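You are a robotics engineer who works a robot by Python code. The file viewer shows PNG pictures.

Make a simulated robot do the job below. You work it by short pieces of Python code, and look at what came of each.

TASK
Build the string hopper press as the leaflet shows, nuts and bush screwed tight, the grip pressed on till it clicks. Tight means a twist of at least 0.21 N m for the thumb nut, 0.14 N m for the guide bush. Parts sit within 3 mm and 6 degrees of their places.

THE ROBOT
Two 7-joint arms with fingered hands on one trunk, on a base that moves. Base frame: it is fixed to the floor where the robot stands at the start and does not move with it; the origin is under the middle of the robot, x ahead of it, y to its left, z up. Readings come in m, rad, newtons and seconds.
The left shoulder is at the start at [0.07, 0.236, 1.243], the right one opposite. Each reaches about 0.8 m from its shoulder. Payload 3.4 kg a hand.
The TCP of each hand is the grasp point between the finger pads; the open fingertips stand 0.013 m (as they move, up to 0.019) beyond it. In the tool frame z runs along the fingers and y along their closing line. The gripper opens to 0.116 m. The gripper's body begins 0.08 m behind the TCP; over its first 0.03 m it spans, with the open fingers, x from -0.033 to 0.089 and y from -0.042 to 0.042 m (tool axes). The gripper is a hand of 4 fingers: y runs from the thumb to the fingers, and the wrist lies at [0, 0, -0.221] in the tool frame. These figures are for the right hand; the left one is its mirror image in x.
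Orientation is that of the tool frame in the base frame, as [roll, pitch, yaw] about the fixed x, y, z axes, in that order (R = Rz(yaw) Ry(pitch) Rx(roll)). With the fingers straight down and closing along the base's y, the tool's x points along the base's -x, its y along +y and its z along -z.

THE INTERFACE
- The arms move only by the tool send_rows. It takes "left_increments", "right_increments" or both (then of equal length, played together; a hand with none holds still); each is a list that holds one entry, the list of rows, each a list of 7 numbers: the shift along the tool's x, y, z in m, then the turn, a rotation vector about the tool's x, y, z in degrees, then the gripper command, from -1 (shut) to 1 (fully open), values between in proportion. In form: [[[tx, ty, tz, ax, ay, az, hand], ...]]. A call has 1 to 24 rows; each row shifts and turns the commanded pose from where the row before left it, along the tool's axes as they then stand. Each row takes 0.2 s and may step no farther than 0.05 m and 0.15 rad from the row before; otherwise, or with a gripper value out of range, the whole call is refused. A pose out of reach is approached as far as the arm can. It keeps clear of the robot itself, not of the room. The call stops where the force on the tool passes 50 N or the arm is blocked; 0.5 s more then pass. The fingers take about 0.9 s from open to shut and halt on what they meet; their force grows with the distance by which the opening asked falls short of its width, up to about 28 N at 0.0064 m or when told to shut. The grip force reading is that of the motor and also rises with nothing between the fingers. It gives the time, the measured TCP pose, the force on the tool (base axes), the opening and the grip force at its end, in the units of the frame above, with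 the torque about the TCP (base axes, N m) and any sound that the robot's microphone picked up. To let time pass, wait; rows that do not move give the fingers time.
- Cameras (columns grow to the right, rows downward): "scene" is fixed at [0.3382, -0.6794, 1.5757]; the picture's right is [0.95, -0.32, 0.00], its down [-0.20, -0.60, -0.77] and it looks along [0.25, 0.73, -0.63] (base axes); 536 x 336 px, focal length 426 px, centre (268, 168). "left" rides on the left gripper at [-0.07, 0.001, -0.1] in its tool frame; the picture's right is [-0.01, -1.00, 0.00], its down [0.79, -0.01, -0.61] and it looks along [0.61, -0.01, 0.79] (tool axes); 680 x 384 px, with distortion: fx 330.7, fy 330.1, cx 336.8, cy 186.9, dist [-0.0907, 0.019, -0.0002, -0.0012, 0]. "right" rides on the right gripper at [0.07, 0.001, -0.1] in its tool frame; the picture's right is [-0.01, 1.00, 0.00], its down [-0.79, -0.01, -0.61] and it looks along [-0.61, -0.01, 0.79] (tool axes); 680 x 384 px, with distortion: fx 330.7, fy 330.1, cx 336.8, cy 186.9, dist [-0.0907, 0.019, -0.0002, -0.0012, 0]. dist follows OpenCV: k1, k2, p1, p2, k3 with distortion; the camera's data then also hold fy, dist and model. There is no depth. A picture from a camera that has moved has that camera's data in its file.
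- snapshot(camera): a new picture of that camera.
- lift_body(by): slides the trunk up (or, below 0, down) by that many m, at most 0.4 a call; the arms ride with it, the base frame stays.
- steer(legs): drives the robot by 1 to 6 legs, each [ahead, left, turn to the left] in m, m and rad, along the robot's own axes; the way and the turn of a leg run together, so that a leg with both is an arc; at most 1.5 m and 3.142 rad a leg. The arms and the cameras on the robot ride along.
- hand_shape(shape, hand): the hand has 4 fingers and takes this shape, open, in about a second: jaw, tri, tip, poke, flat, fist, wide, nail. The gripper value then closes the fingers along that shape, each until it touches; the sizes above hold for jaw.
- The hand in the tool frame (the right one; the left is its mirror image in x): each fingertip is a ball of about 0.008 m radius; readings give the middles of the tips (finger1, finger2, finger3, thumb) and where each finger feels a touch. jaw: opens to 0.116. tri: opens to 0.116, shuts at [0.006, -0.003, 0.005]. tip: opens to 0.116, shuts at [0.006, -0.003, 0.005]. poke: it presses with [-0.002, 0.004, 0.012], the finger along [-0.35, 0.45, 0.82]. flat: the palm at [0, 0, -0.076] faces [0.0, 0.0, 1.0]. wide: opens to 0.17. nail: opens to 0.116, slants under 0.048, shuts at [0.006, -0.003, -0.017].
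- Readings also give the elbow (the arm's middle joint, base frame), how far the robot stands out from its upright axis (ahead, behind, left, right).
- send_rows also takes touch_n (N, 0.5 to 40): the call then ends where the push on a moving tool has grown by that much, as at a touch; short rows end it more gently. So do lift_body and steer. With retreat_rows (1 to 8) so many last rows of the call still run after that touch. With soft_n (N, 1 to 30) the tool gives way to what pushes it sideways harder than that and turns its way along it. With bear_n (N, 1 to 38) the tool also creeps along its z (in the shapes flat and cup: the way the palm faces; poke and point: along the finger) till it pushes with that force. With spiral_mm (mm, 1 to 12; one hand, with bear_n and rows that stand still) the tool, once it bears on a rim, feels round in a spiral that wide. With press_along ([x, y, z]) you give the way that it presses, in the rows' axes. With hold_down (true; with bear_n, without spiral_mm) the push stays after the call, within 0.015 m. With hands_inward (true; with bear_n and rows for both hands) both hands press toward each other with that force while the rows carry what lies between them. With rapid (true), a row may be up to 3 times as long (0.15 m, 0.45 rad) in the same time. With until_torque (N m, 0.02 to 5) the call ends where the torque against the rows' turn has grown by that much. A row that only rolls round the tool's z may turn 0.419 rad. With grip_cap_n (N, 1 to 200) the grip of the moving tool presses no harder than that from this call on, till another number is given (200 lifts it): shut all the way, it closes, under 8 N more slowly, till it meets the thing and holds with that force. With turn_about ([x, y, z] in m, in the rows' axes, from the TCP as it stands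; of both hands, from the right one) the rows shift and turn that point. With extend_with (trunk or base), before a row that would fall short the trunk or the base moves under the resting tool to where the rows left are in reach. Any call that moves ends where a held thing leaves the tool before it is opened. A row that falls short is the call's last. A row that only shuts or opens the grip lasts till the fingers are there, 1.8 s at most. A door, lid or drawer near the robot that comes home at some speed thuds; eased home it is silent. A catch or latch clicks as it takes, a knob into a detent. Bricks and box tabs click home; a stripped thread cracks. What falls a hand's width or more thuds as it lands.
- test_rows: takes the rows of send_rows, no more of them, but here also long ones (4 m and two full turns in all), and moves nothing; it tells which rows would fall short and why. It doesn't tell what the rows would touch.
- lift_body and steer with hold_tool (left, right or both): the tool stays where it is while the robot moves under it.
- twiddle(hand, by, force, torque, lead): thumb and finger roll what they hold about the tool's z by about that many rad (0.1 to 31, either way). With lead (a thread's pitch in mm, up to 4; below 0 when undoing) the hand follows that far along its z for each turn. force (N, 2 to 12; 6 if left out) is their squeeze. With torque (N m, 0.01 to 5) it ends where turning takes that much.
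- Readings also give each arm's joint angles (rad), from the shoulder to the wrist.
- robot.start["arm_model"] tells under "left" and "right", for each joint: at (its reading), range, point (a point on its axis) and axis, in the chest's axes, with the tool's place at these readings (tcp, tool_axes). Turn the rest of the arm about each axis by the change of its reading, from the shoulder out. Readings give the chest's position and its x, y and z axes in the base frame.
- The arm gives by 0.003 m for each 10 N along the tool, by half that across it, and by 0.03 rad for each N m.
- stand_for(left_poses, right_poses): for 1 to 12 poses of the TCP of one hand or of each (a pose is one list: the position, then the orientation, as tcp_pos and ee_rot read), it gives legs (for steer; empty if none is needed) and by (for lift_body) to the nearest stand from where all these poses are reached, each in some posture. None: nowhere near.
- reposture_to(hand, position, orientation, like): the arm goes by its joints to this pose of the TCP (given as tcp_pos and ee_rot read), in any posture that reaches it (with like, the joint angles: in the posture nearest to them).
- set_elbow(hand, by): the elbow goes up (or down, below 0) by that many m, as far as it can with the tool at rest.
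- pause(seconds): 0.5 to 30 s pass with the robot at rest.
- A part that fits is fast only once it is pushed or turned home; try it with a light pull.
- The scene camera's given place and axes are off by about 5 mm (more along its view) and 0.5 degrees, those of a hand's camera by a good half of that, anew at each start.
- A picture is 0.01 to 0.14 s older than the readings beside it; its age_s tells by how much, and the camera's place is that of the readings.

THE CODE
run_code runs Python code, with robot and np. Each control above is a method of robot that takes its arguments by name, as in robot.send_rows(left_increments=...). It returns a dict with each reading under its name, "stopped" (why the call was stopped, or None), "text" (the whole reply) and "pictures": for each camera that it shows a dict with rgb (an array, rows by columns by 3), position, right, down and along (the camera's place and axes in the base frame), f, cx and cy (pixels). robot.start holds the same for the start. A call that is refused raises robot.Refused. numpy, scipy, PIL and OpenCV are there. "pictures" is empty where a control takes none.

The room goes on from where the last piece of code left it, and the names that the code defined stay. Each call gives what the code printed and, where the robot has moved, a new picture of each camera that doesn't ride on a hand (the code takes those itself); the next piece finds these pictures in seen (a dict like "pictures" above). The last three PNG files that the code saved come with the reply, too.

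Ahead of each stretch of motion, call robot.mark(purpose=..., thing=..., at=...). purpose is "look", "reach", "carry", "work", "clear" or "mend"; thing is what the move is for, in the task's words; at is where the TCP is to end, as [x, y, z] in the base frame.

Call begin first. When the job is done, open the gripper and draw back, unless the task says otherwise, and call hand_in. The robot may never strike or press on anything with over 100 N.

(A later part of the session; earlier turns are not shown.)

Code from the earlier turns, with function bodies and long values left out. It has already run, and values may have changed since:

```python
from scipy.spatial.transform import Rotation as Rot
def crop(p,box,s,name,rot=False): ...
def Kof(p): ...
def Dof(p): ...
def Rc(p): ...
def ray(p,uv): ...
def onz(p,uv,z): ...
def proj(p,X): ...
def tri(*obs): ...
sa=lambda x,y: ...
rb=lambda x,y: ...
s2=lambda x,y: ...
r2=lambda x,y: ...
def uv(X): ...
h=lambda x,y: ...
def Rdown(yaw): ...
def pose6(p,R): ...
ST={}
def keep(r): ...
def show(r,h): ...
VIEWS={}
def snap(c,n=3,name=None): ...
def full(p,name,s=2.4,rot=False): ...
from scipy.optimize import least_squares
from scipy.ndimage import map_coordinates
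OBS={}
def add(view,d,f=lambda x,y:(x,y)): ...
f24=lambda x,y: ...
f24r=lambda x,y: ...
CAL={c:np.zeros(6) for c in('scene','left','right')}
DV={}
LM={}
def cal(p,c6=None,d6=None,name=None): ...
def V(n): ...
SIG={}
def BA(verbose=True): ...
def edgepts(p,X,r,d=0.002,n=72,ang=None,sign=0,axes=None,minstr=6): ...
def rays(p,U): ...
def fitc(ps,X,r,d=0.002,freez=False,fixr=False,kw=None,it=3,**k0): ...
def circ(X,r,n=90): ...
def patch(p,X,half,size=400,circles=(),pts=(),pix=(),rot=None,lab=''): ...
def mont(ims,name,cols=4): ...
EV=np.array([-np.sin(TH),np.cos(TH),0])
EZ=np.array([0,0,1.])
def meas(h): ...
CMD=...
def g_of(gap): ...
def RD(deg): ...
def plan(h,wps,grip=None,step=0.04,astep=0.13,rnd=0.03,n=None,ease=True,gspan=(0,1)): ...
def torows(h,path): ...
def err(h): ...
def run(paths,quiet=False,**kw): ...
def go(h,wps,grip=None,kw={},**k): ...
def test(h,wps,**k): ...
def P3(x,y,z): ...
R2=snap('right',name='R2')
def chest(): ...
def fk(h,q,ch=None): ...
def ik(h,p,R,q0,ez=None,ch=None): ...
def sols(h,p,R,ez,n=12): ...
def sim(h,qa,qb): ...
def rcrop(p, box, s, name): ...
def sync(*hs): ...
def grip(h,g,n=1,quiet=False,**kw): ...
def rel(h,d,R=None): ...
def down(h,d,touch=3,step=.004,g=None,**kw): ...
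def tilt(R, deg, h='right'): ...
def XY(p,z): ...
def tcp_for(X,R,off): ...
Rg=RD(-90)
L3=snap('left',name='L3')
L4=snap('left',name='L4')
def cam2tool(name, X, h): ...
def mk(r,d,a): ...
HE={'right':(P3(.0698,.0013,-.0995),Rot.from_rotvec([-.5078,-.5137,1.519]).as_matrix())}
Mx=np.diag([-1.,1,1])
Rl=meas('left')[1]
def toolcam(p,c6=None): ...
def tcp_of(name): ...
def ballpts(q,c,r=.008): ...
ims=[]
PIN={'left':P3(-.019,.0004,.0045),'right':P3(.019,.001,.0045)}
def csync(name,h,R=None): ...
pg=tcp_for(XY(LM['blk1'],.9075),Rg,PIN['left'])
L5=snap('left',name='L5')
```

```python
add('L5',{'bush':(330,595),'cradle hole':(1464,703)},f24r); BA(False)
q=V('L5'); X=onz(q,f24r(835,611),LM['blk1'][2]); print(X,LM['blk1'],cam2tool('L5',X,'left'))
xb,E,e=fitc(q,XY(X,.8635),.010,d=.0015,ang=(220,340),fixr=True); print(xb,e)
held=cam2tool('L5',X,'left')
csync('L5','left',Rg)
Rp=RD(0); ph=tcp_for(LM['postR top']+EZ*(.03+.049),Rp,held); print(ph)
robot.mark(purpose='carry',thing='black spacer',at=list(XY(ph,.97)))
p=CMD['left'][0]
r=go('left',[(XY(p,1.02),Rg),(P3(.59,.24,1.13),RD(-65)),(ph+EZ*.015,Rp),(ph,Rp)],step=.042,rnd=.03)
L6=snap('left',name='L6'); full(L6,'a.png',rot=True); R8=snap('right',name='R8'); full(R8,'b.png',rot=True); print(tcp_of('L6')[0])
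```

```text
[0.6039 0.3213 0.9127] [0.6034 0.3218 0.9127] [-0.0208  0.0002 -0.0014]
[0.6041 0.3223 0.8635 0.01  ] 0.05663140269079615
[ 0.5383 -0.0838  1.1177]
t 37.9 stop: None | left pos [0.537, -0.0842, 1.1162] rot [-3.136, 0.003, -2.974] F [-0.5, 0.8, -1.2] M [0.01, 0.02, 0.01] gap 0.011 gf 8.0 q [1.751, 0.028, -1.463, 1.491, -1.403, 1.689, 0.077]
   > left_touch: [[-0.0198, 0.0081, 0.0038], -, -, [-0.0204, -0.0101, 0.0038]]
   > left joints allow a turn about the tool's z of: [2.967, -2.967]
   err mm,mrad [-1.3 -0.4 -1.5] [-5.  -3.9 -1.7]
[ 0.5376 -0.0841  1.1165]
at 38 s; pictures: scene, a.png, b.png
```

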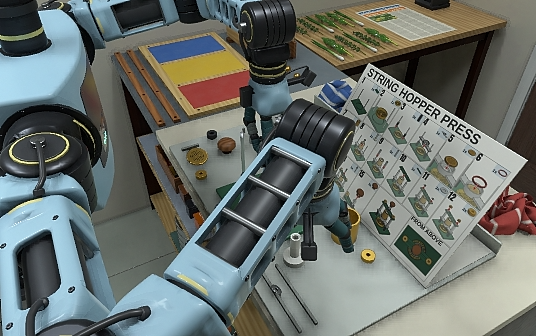

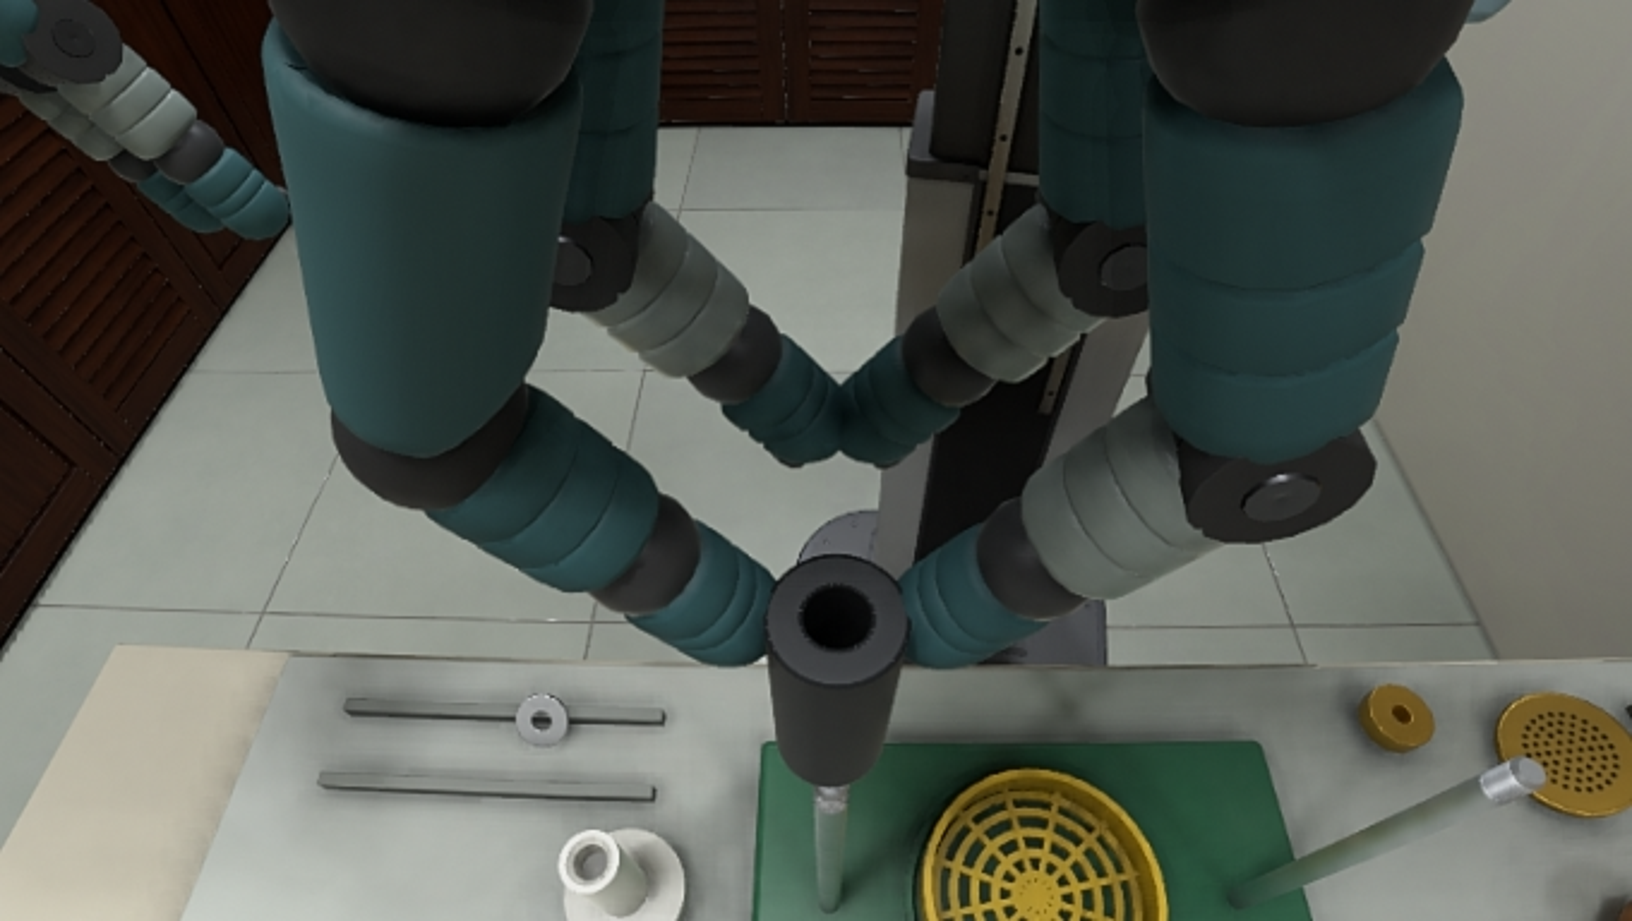

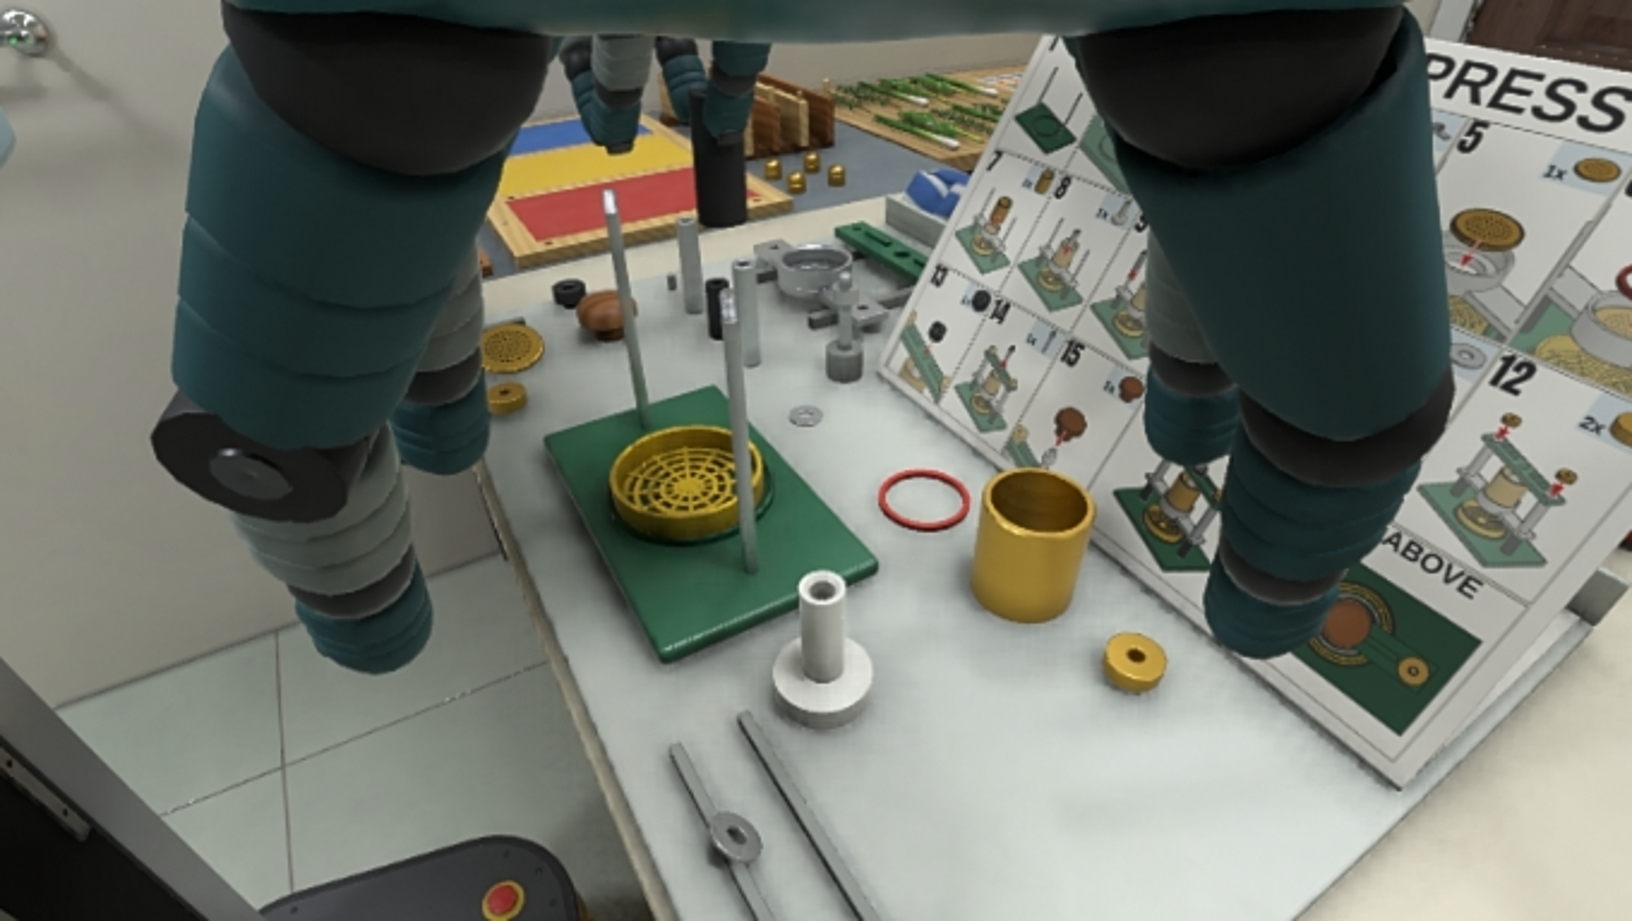

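```python
def sidepts(p,A,B,r,d=.002,n=24,minstr=5,sides=(1,-1)):
    A=np.array(A);B=np.array(B); ax=(B-A)/np.linalg.norm(B-A); out=[]
    for s in sides:
        for t in np.linspace(0,1,n):
            X=A+(B-A)*t; nn=np.cross(ax,X-p['position']); nn/=np.linalg.norm(nn)
            tt=np.linspace(-d,d,41); U=proj(p,X+s*nn*(r+tt)[:,None])
            I=np.stack([map_coordinates(p['acc'][...,c],[U[:,1],U[:,0]],order=1,mode='nearest') for c in range(3)],-1)
            ds=np.linalg.norm(U[-1]-U[0])/40
            from scipy.ndimage import gaussian_filter1d as gf
            g=np.linalg.norm(gf(I,max(.5/ds,.8),axis=0,order=1,mode='nearest'),axis=1)/ds; j=np.argmax(g)
            if 0<j<40 and g[j]>minstr:
                y0,y1,y2=g[j-1:j+2]; o=.5*(y0-y2)/(y0-2*y1+y2-1e-9); out.append([*(U[j]+o*(U[j+1]-U[j-1])/2),s])
    return np.array(out).reshape(-1,3)
def fitcyl(ps,A,B,r,d=.002,vert=1e-9,fixr=False,rng=None,it=3):
    """A,B: two points on the axis at fixed heights; vert: weight that keeps the axis upright"""
    x=np.r_[A[:2],B[:2],r]; rng=rng or [(0,1)]*len(ps)
    ends=lambda y:(P3(y[0],y[1],A[2]),P3(y[2],y[3],B[2]))
    for i in range(it):
        a,b=ends(x); E=[sidepts(p,a+(b-a)*g[0],a+(b-a)*g[1],x[4],d if i==0 else d*.6) for p,g in zip(ps,rng)]
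        RS=[rays(p,e[:,:2]) if len(e) else np.zeros((0,3)) for p,e in zip(ps,E)]
        def res(y):
            a,b=ends(y); o=[]
            for p,D,e in zip(ps,RS,E):
                N=np.cross(b-a,D); N/=np.linalg.norm(N,axis=1)[:,None]
                o.append((N@(p['position']-a)-e[:,2]*y[4])/(np.linalg.norm(a-p['position'])/p['f']))
            o+=[(y[:2]-y[2:4])*vert,(y[:4]-np.r_[A[:2],B[:2]])*30,[(y[4]-r)*(1e6 if fixr else 10)]]
            return np.concatenate(o)
        s=least_squares(res,x,x_scale=.001,loss='cauchy',f_scale=.4); x=s.x
    return (*ends(x),x[4]),E,float(np.median(np.abs(s.fun)))
add('L6',{'postL top':(1528,774),'nutL':(1401,713),'disc':(1574,755),'washer1':(542,720),'piston top':(589,860),'mat2':(1037,898)},f24r)
for (v,k),o in list(OBS.items()):
    if v=='R7' and k!='blk1': OBS['R8',k]=o+np.array([-.1,-.1]); SIG['R8',k]=SIG.get((v,k),.5)
BA(False); print(LM['postR top'],LM['postL top'],DV['L6'])
qs=[V('L6'),V('R8')]; T=LM['postR top']
post,E,e=fitcyl(qs,T-EZ*.003,T-EZ*.08,.004,vert=1e4); print('post',post,e)
tp,Rt=tcp_of('L6'); top=tp+Rt@held
sp,E2,e=fitcyl(qs,top-EZ*.046,top-EZ*.02,.010); print('spacer',sp,e)
mont([patch(q,T+EZ*.02,55,800,pix=np.vstack([a[:,:2],b[:,:2]]),circles=[np.r_[XY(sp[0],top[2]-.049),.01],np.r_[XY(post[0],T[2]),.004]],rot=True) for q,a,b in zip(qs,E,E2)],'a.png',2)
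```

```text
[ 0.5587 -0.0804  1.0403] [0.5322 0.0775 1.0398] [-0.0002  0.0003  0.0005 -0.0001 -0.0006  0.0006]
post (array([ 0.5594, -0.0799,  1.0373]), array([ 0.5594, -0.0799,  0.9603]), np.float64(0.0039567511278440284)) 0.12837435721963786
spacer (array([ 0.5592, -0.0802,  1.0724]), array([ 0.5597, -0.0797,  1.0984]), np.float64(0.009805103021209585)) 0.06939416195989975
at 38 s; pictures: a.png
```

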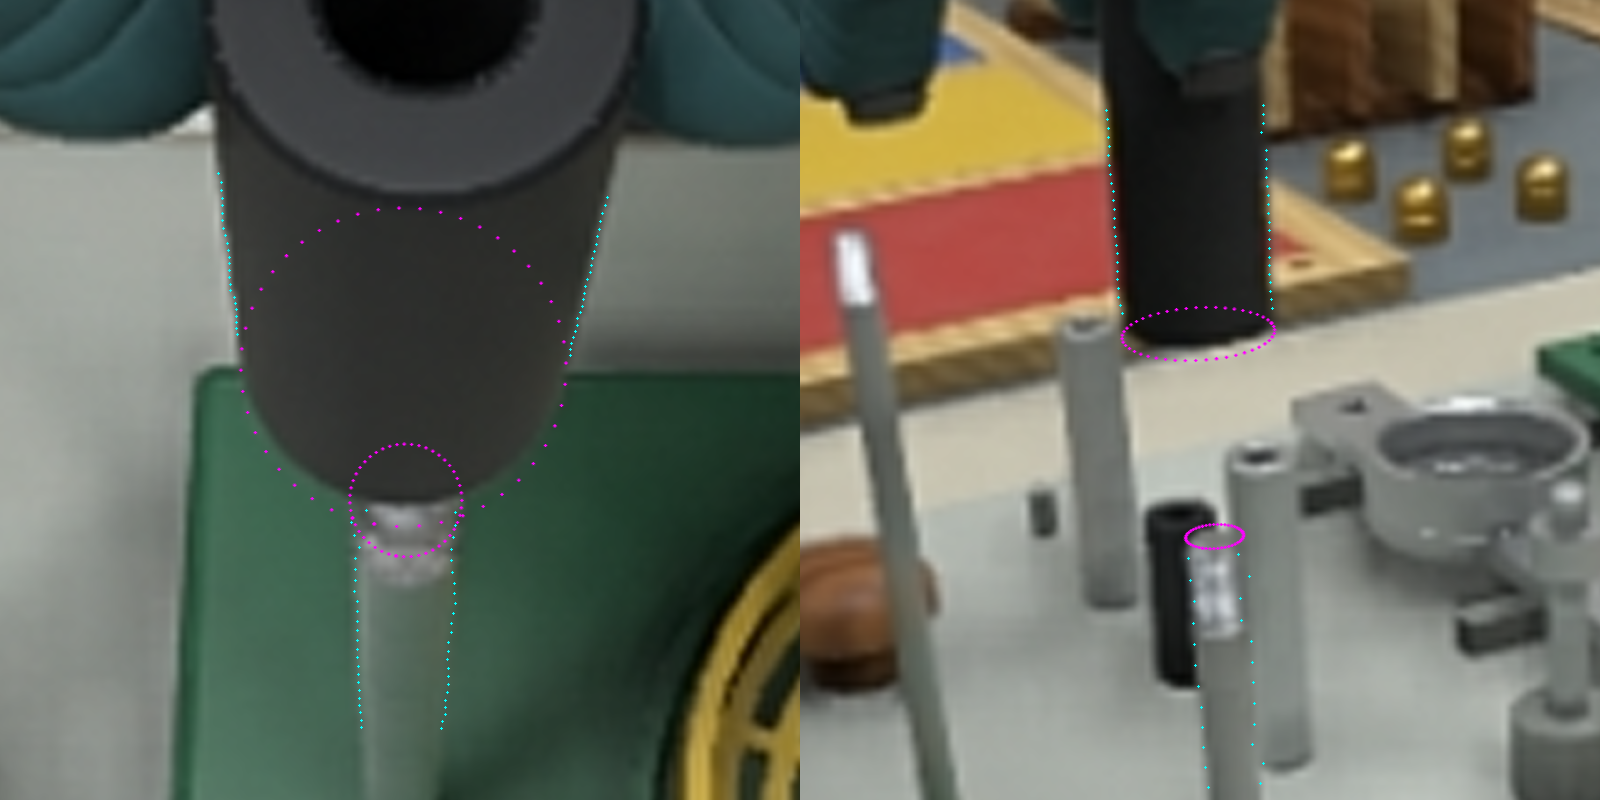

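```python
r=go('left',[rel('left',(.0002,.0003,-.026))])
r=down('left',.03,touch=3,step=.005)
L7=snap('left',name='L7'); R9=snap('right',name='R9')
mont([patch(V('L7'),T,90,800,rot=True),patch(V('R9'),T,55,800,rot=True)],'a.png',2)
```

```text
t 38.9 stop: None | left pos [0.5392, -0.0845, 1.0908] rot [-3.138, 0.001, -2.974] F [-0.8, -0.3, 0.0] M [0.02, -0.02, 0.01] gap 0.0106 gf 8.2 q [1.712, 0.033, -1.499, 1.511, -1.438, 1.649, 0.082]
   > left_touch: [[-0.0198, 0.0093, 0.0034], -, -, [-0.0206, -0.0105, 0.0045]]
   > left joints allow a turn about the tool's z of: [2.967, -2.967]
   err mm,mrad [ 0.7 -1.  -0.9] [-3.4 -1.6 -1.7]
t 40.6 stop: None | left pos [0.5402, -0.0847, 1.0623] rot [-3.138, 0.001, -2.976] F [-1.0, 0.3, 0.2] M [0.01, -0.01, 0.02] gap 0.0105 gf 7.9 q [1.669, 0.038, -1.543, 1.525, -1.477, 1.602, 0.084]
   > left_touch: [[-0.0202, 0.0082, 0.0047], -, -, [-0.02, -0.0111, 0.004]]
   > left joints allow a turn about the tool's z of: [2.967, -2.967]
   err mm,mrad [ 1.7 -1.2  0.6] [-3.4 -1.6 -3.7]
at 41 s; pictures: scene, a.png
```

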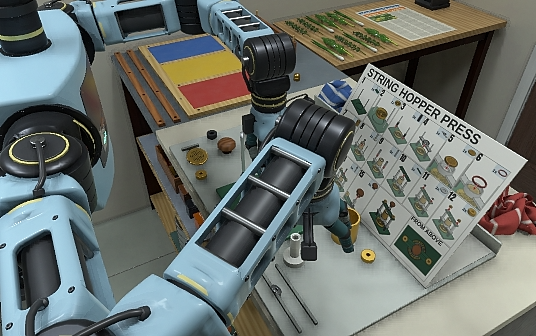

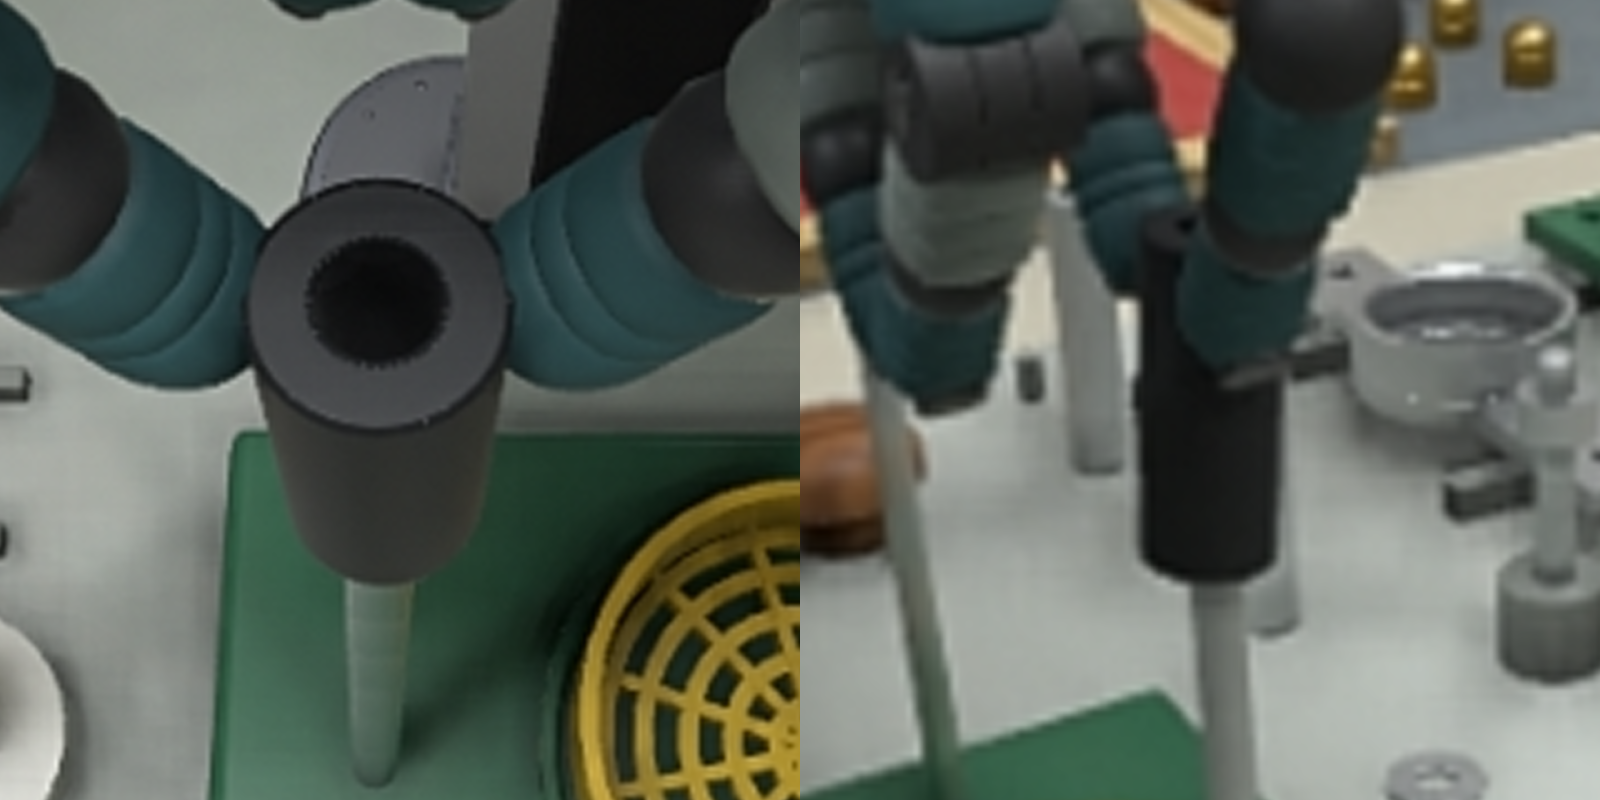

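```python
print(tcp_of('L7')[0],CMD['left'][0])
r=down('left',.088,touch=4,step=.005)
L8=snap('left',name='L8'); R10=snap('right',name='R10')
mont([patch(V('L8'),T-EZ*.05,150,800,rot=True),patch(V('R10'),T-EZ*.06,100,800,rot=True)],'a.png',2); print(tcp_of('L8')[0])
```

```text
[ 0.54   -0.0858  1.0629] [ 0.5385 -0.0835  1.0617]
t 43.8 stop: stopped in row 14 (left hand): the force on the tool changed by as much as was asked; the commanded pose now lies on the row's line, as far along as the tool got | left pos [0.5388, -0.0837, 1.0026] rot [-3.136, 0.001, -2.974] F [-3.7, -0.2, -0.9] M [-0.01, 0.07, 0.02] gap 0.0105 gf 7.7 q [1.58, 0.04, -1.632, 1.538, -1.562, 1.504, 0.093]
   > left_touch: [[-0.0202, 0.0091, 0.0034], -, -, [-0.0203, -0.011, 0.0039]]
   > left joints allow a turn about the tool's z of: [2.967, -2.967]
   > stopped in row 14 (left hand): the force on the tool changed by as much as was asked; the commanded pose now lies on the row's line, as far along as the tool got
   err mm,mrad [ 0.3 -0.2 28.9] [-5.3 -1.9 -1.7]
[ 0.5377 -0.0849  1.0044]
at 44 s; pictures: scene, a.png
```

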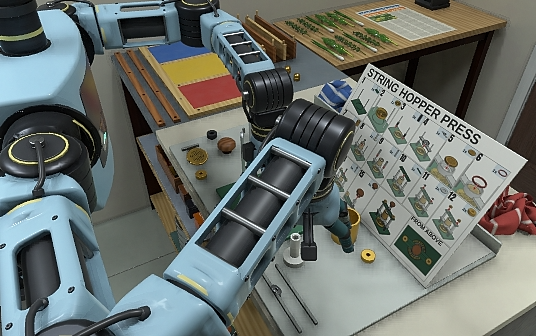

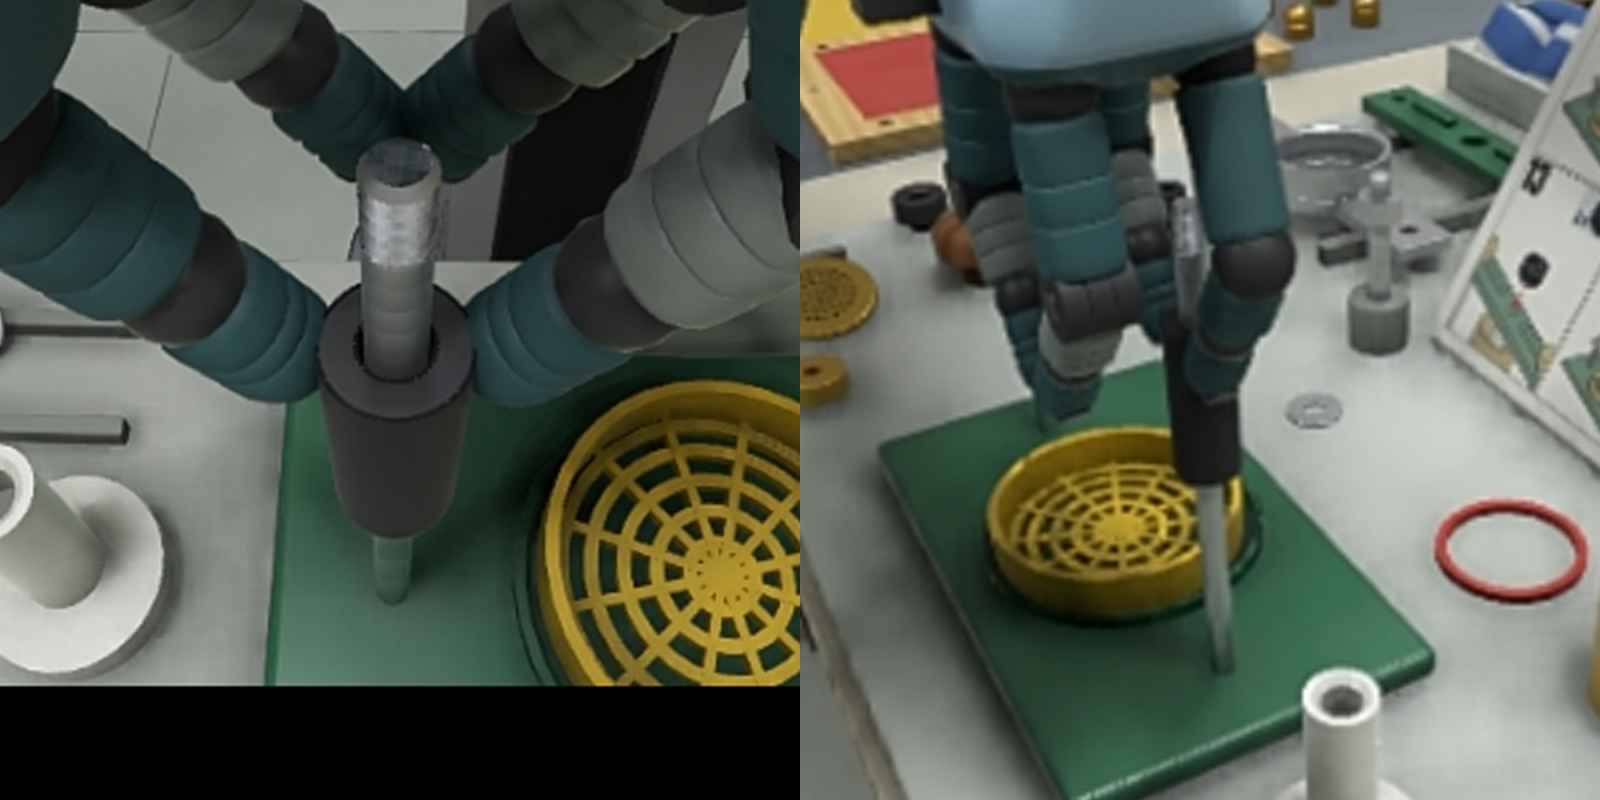

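```python
CMD['left']=(CMD['left'][0],Rp)
p=CMD['left'][0]
r=run({'left':[(p+P3(-.0012,0,-.004*(i+1)),Rp,-1) for i in range(7)]},touch_n=4)
print(tcp_of('L8')[0])
```

```text
t 45.7 stop: None | left pos [0.5374, -0.0829, 0.9765] rot [-3.138, 0.001, -2.976] F [-1.6, -0.3, -0.2] M [0.01, 0.01, -0.04] gap 0.0109 gf 7.5 q [1.538, 0.035, -1.674, 1.531, -1.602, 1.459, 0.093]
   > left_touch: [[-0.02, 0.0076, 0.004], -, -, [-0.0187, -0.0104, 0.0036]]
   > left joints allow a turn about the tool's z of: [2.967, -2.967]
   err mm,mrad [-0.2  0.8  1.9] [-3.4 -1.6 -3.7]
[ 0.5377 -0.0849  1.0044]
at 46 s; pictures: scene
```

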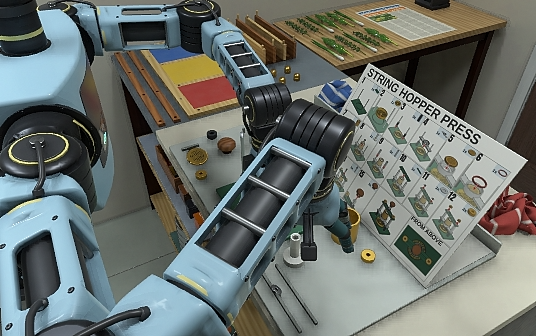

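```python
r=down('left',.006,touch=4,step=.003)
robot.mark(purpose='clear',thing='black spacer',at=list(XY(CMD['left'][0],1.075)))
r=grip('left',g_of(.034))
p=CMD['left'][0]
pg=tcp_for(XY(LM['blk2'],.975),Rg,PIN['left']+P3(.001,0,0))
robot.mark(purpose='reach',thing='black spacer',at=list(XY(pg,.912)))
r=go('left',[(XY(p,1.10),Rp),(XY(pg,1.09),RD(-85)),(pg,Rg)],step=.042,rnd=.025)
L9=snap('left',name='L9'); full(L9,'a.png',rot=True); R11=snap('right',name='R11'); rcrop(R11,(480,160,1000,680),5,'b.png')
```

```text
t 46.6 stop: None | left pos [0.5364, -0.0831, 0.9697] rot [-3.138, 0.001, -2.974] F [-1.3, -0.1, -0.1] M [0.0, -0.01, 0.04] gap 0.011 gf 7.9 q [1.529, 0.031, -1.684, 1.525, -1.611, 1.45, 0.093]
   > left_touch: [[-0.0194, 0.0096, 0.0041], -, -, [-0.0198, -0.0113, 0.0032]]
   > left joints allow a turn about the tool's z of: [2.967, -2.967]
   err mm,mrad [-1.2  0.6  1.1] [-3.4 -1.6 -1.7]
t 47.6 stop: None | left pos [0.5369, -0.0828, 0.9697] rot [-3.138, 0.001, -2.974] F [0.2, 1.0, 0.2] M [-0.01, 0.01, 0.04] gap 0.0345 gf 0.0 q [1.529, 0.033, -1.682, 1.525, -1.611, 1.45, 0.093]
   > left joints allow a turn about the tool's z of: [2.967, -2.967]
   err mm,mrad [-0.7  0.9  1.1] [-3.4 -1.6 -1.7]
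   tips [[-0.0188, 0.025, 0.0046], [0.0193, 0.0243, 0.0056], [0.0194, -0.0234, 0.005], [-0.0187, -0.0261, 0.0051]]
t 52.6 stop: None | left pos [0.6166, 0.2315, 0.98] rot [-3.137, 0.0, 1.738] F [-0.8, -0.4, 0.5] M [-0.01, -0.03, -0.03] gap 0.0344 gf 0.1 q [1.443, 0.935, -1.534, 1.784, -1.658, 1.522, -2.126]
   > left joints allow a turn about the tool's z of: [0.873, -5.061]
   err mm,mrad [-1.6 -0.1  0.5] [-0.8  4.5 -2.1]
at 53 s; pictures: scene, a.png, b.png
```

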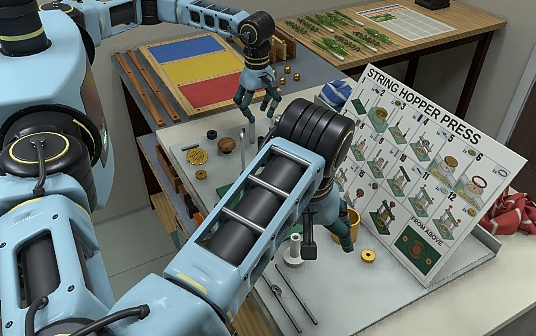

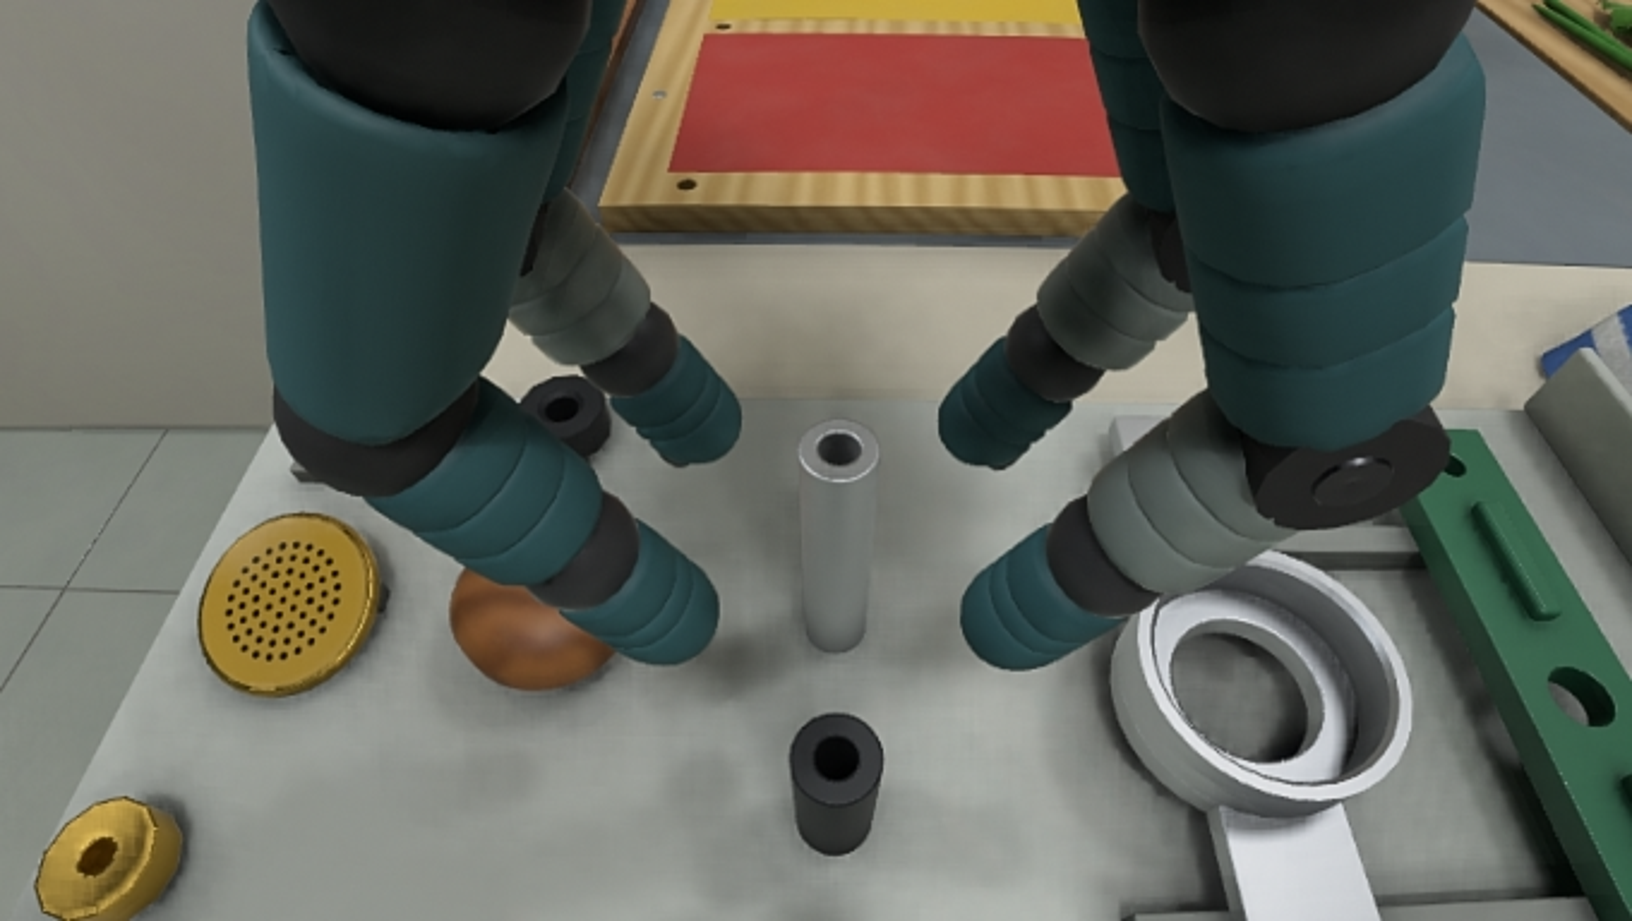

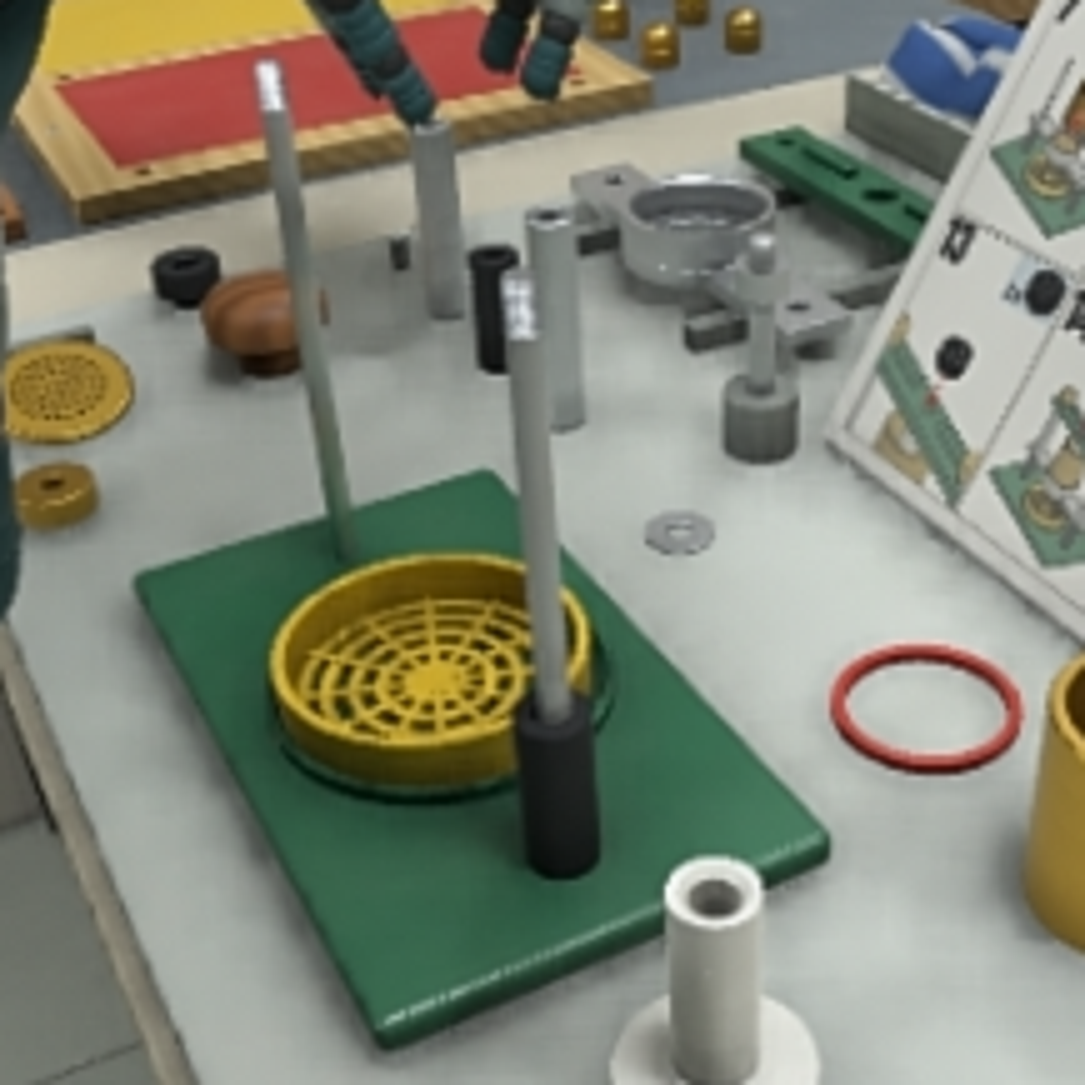

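```python
add('L9',{'blk2':(836,757),'long1':(839,448),'bush':(561,408),'nutL':(98,856),'disc':(285,601)},f24r); BA(False)
q=V('L9'); x,E,e=fitc(q,LM['blk2'],.0047,d=.0012); print(x,LM['blk2'],cam2tool('L9',x[:3],'left'),DV['L9'])
csync('L9','left',Rg)
pg=tcp_for(XY(x,.9075),Rg,PIN['left']+P3(.001,0,0)); print(pg)
r=go('left',[(XY(pg,.96),Rg),(pg,Rg)],rnd=.008,step=.03)
L10=snap('left',name='L10'); print(tcp_of('L10')[0])
x2,E,e=fitc(V('L10'),x[:3],.0047,d=.0015); print(cam2tool('L10',x2[:3],'left'))
full(L10,'a.png',rot=True)
```

```text
[0.6214 0.2134 0.913  0.0048] [0.6213 0.2137 0.913 ] [-0.0186  0.0015  0.0686] [ 0.0001  0.0006 -0.0005  0.0005 -0.0006 -0.0007]
[0.618 0.231 0.912]
t 53.9 stop: None | left pos [0.6192, 0.2299, 0.9117] rot [-3.137, 0.0, 1.738] F [0.8, -1.3, -0.6] M [0.03, -0.01, 0.0] gap 0.0344 gf 0.0 q [1.325, 0.897, -1.59, 1.716, -1.754, 1.384, -2.138]
   > left joints allow a turn about the tool's z of: [0.873, -5.236]
   err mm,mrad [ 1.2 -1.1 -0.3] [-0.8  4.5 -2.1]
[0.6186 0.2303 0.9122]
[-0.018   0.0002 -0.0008]
at 54 s; pictures: scene, a.png
```

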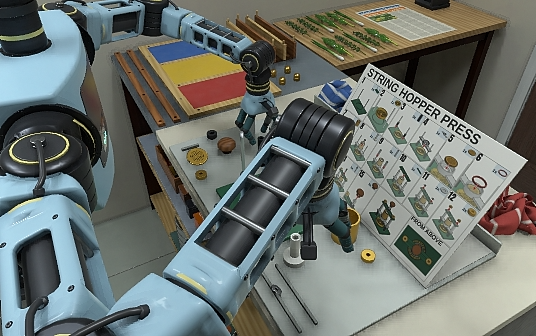

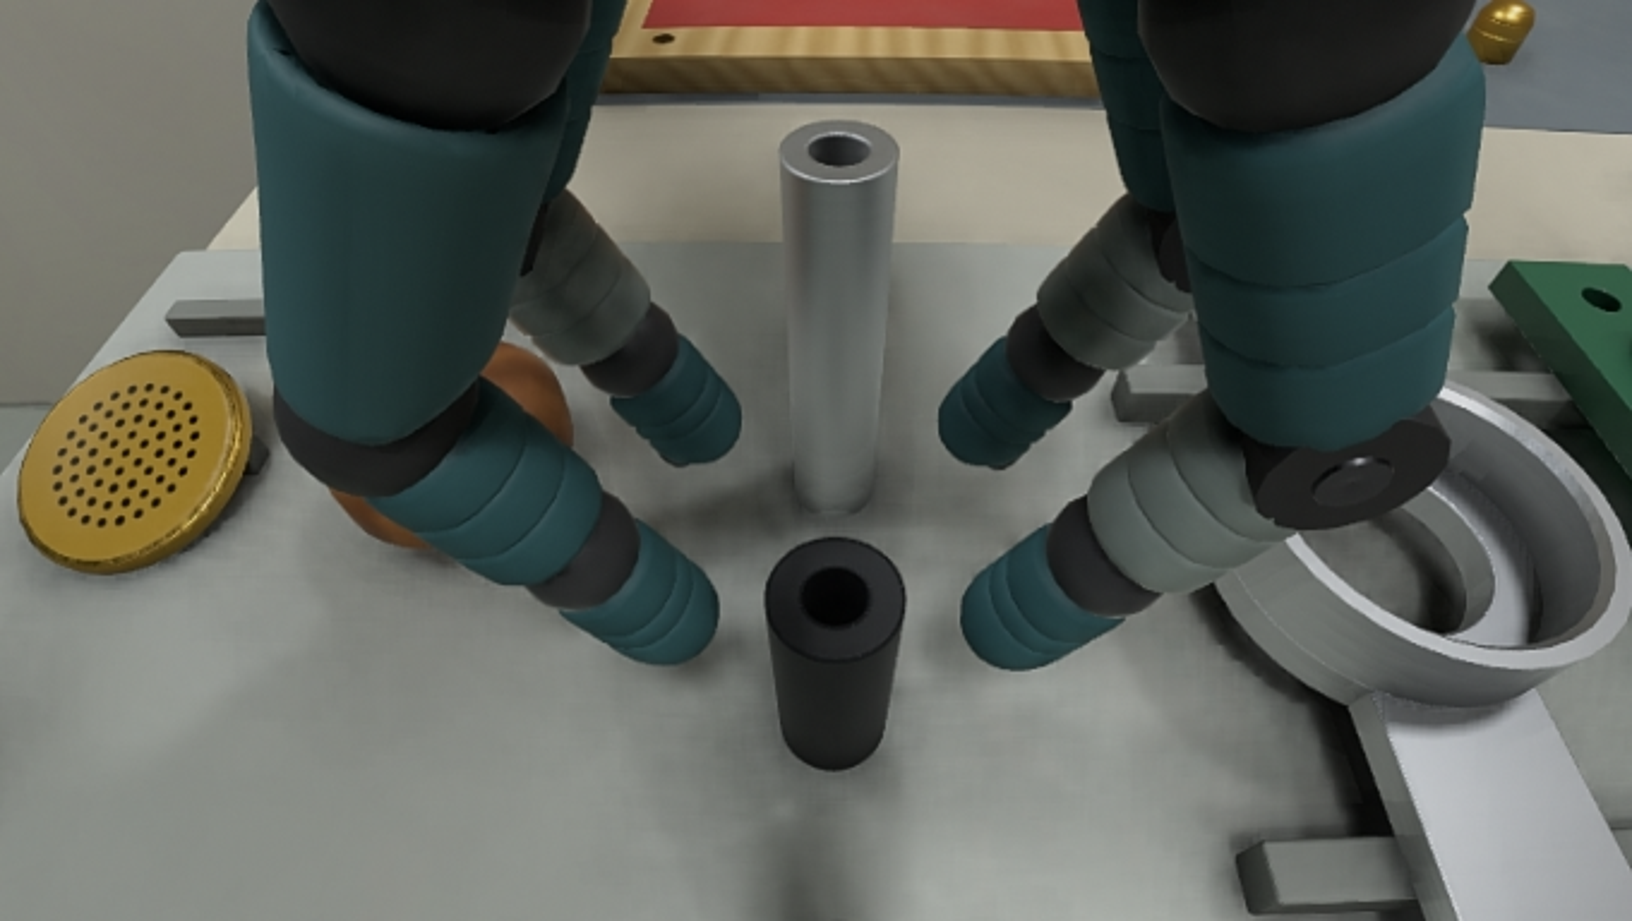

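```python
r=grip('left',g_of(.012),n=2,grip_cap_n=8)
L11=snap('left',name='L11'); full(L11,'a.png',rot=True)
```

```text
t 55.8 stop: None | left pos [0.6192, 0.2296, 0.9119] rot [-3.139, 0.0, 1.738] F [0.2, -0.2, -0.5] M [0.02, -0.04, -0.04] gap 0.0133 gf 5.8 q [1.325, 0.897, -1.59, 1.717, -1.754, 1.384, -2.138]
   > left_touch: [[-0.0169, 0.01, 0.0035], -, -, [-0.0172, -0.0104, 0.005]]
   > left joints allow a turn about the tool's z of: [0.873, -5.236]
   err mm,mrad [ 1.2 -1.4 -0.1] [-0.4  2.6 -2.1]
   tips [[-0.0193, 0.0161, 0.0046], [0.0188, 0.0078, 0.0024], [0.0196, -0.0073, 0.0019], [-0.0177, -0.015, 0.0053]]
at 56 s; pictures: scene, a.png
```

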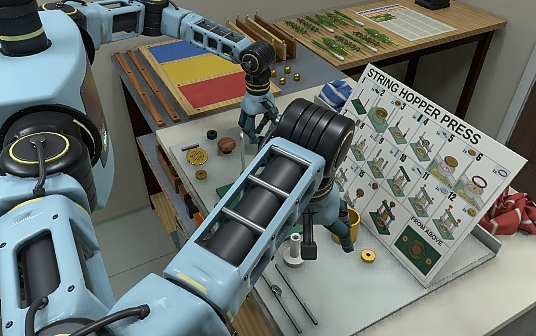

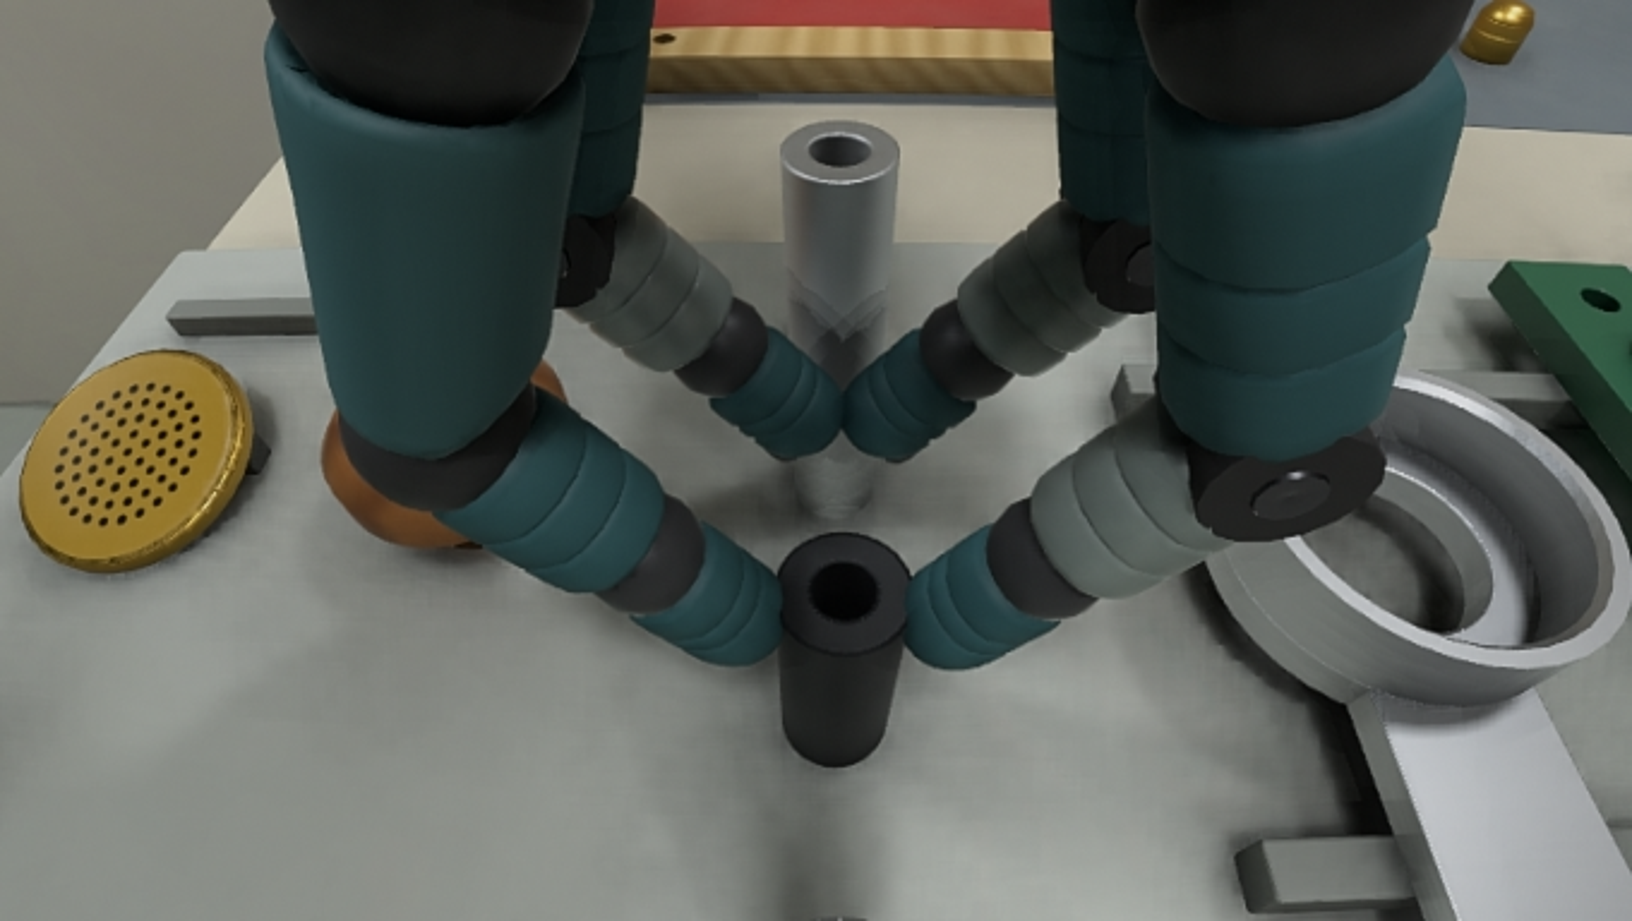

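```python
x2,E,e=fitc(V('L11'),x[:3],.0047,d=.0015); held=cam2tool('L11',x2[:3],'left'); print(held)
csync('L11','left',Rg); p=CMD['left'][0]
T=LM['postL top']; ph=tcp_for(T+EZ*(.03+.047),Rp,held); print(ph)
robot.mark(purpose='carry',thing='black spacer',at=list(XY(ph,.97)))
r=go('left',[(XY(p-EV*.002,.925),Rg),(XY(p-EV*.003,1.03),Rg),(P3(.575,.18,1.125),RD(-50)),(ph+EZ*.012,Rp),(ph,Rp)],step=.042,rnd=.012)
L12=snap('left',name='L12'); full(L12,'a.png',rot=True); R12=snap('right',name='R12'); print(tcp_of('L12')[0])
qs=[V('L12'),V('R12')]
post,E,e=fitcyl(qs,T-EZ*.003,T-EZ*.08,.004,vert=1e4); print('post',post,e)
tp,Rt=tcp_of('L12'); top=tp+Rt@held
sp,E2,e=fitcyl(qs,top-EZ*.044,top-EZ*.02,.010,d=.003); print('spacer',sp,e)
mont([patch(q,T+EZ*.02,55,800,pix=np.vstack([a[:,:2],b[:,:2]]),circles=[np.r_[XY(sp[0],top[2]-.047),.01],np.r_[XY(post[0],T[2]),.004]],rot=True) for q,a,b in zip(qs,E,E2)],'b.png',2)
```

```text
[-0.017   0.0014 -0.0006]
[0.5155 0.073  1.1163]
t 60.5 stop: None | left pos [0.518, 0.0717, 1.115] rot [3.141, -0.003, -2.973] F [-0.4, 0.5, 0.6] M [0.01, 0.04, -0.05] gap 0.0152 gf 8.2 q [1.754, 0.597, -1.447, 2.009, -1.332, 1.709, 0.033]
   > left_touch: [[-0.0176, 0.0106, 0.0038], -, -, [-0.016, -0.0101, 0.0034]]
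   > left joints allow a turn about the tool's z of: [2.967, -2.967]
   err mm,mrad [ 2.5 -1.3 -1.3] [ 0.1  3.1 -0.7]
[0.5175 0.0723 1.1164]
post (array([0.5305, 0.0772, 1.0369]), array([0.5305, 0.0772, 0.9599]), np.float64(0.004192340809089785)) 0.14681454748860048
spacer (array([0.5314, 0.0754, 1.0728]), array([0.5312, 0.0757, 1.0968]), np.float64(0.01028077532608673)) 0.19195589812163508
at 61 s; pictures: scene, a.png, b.png
```

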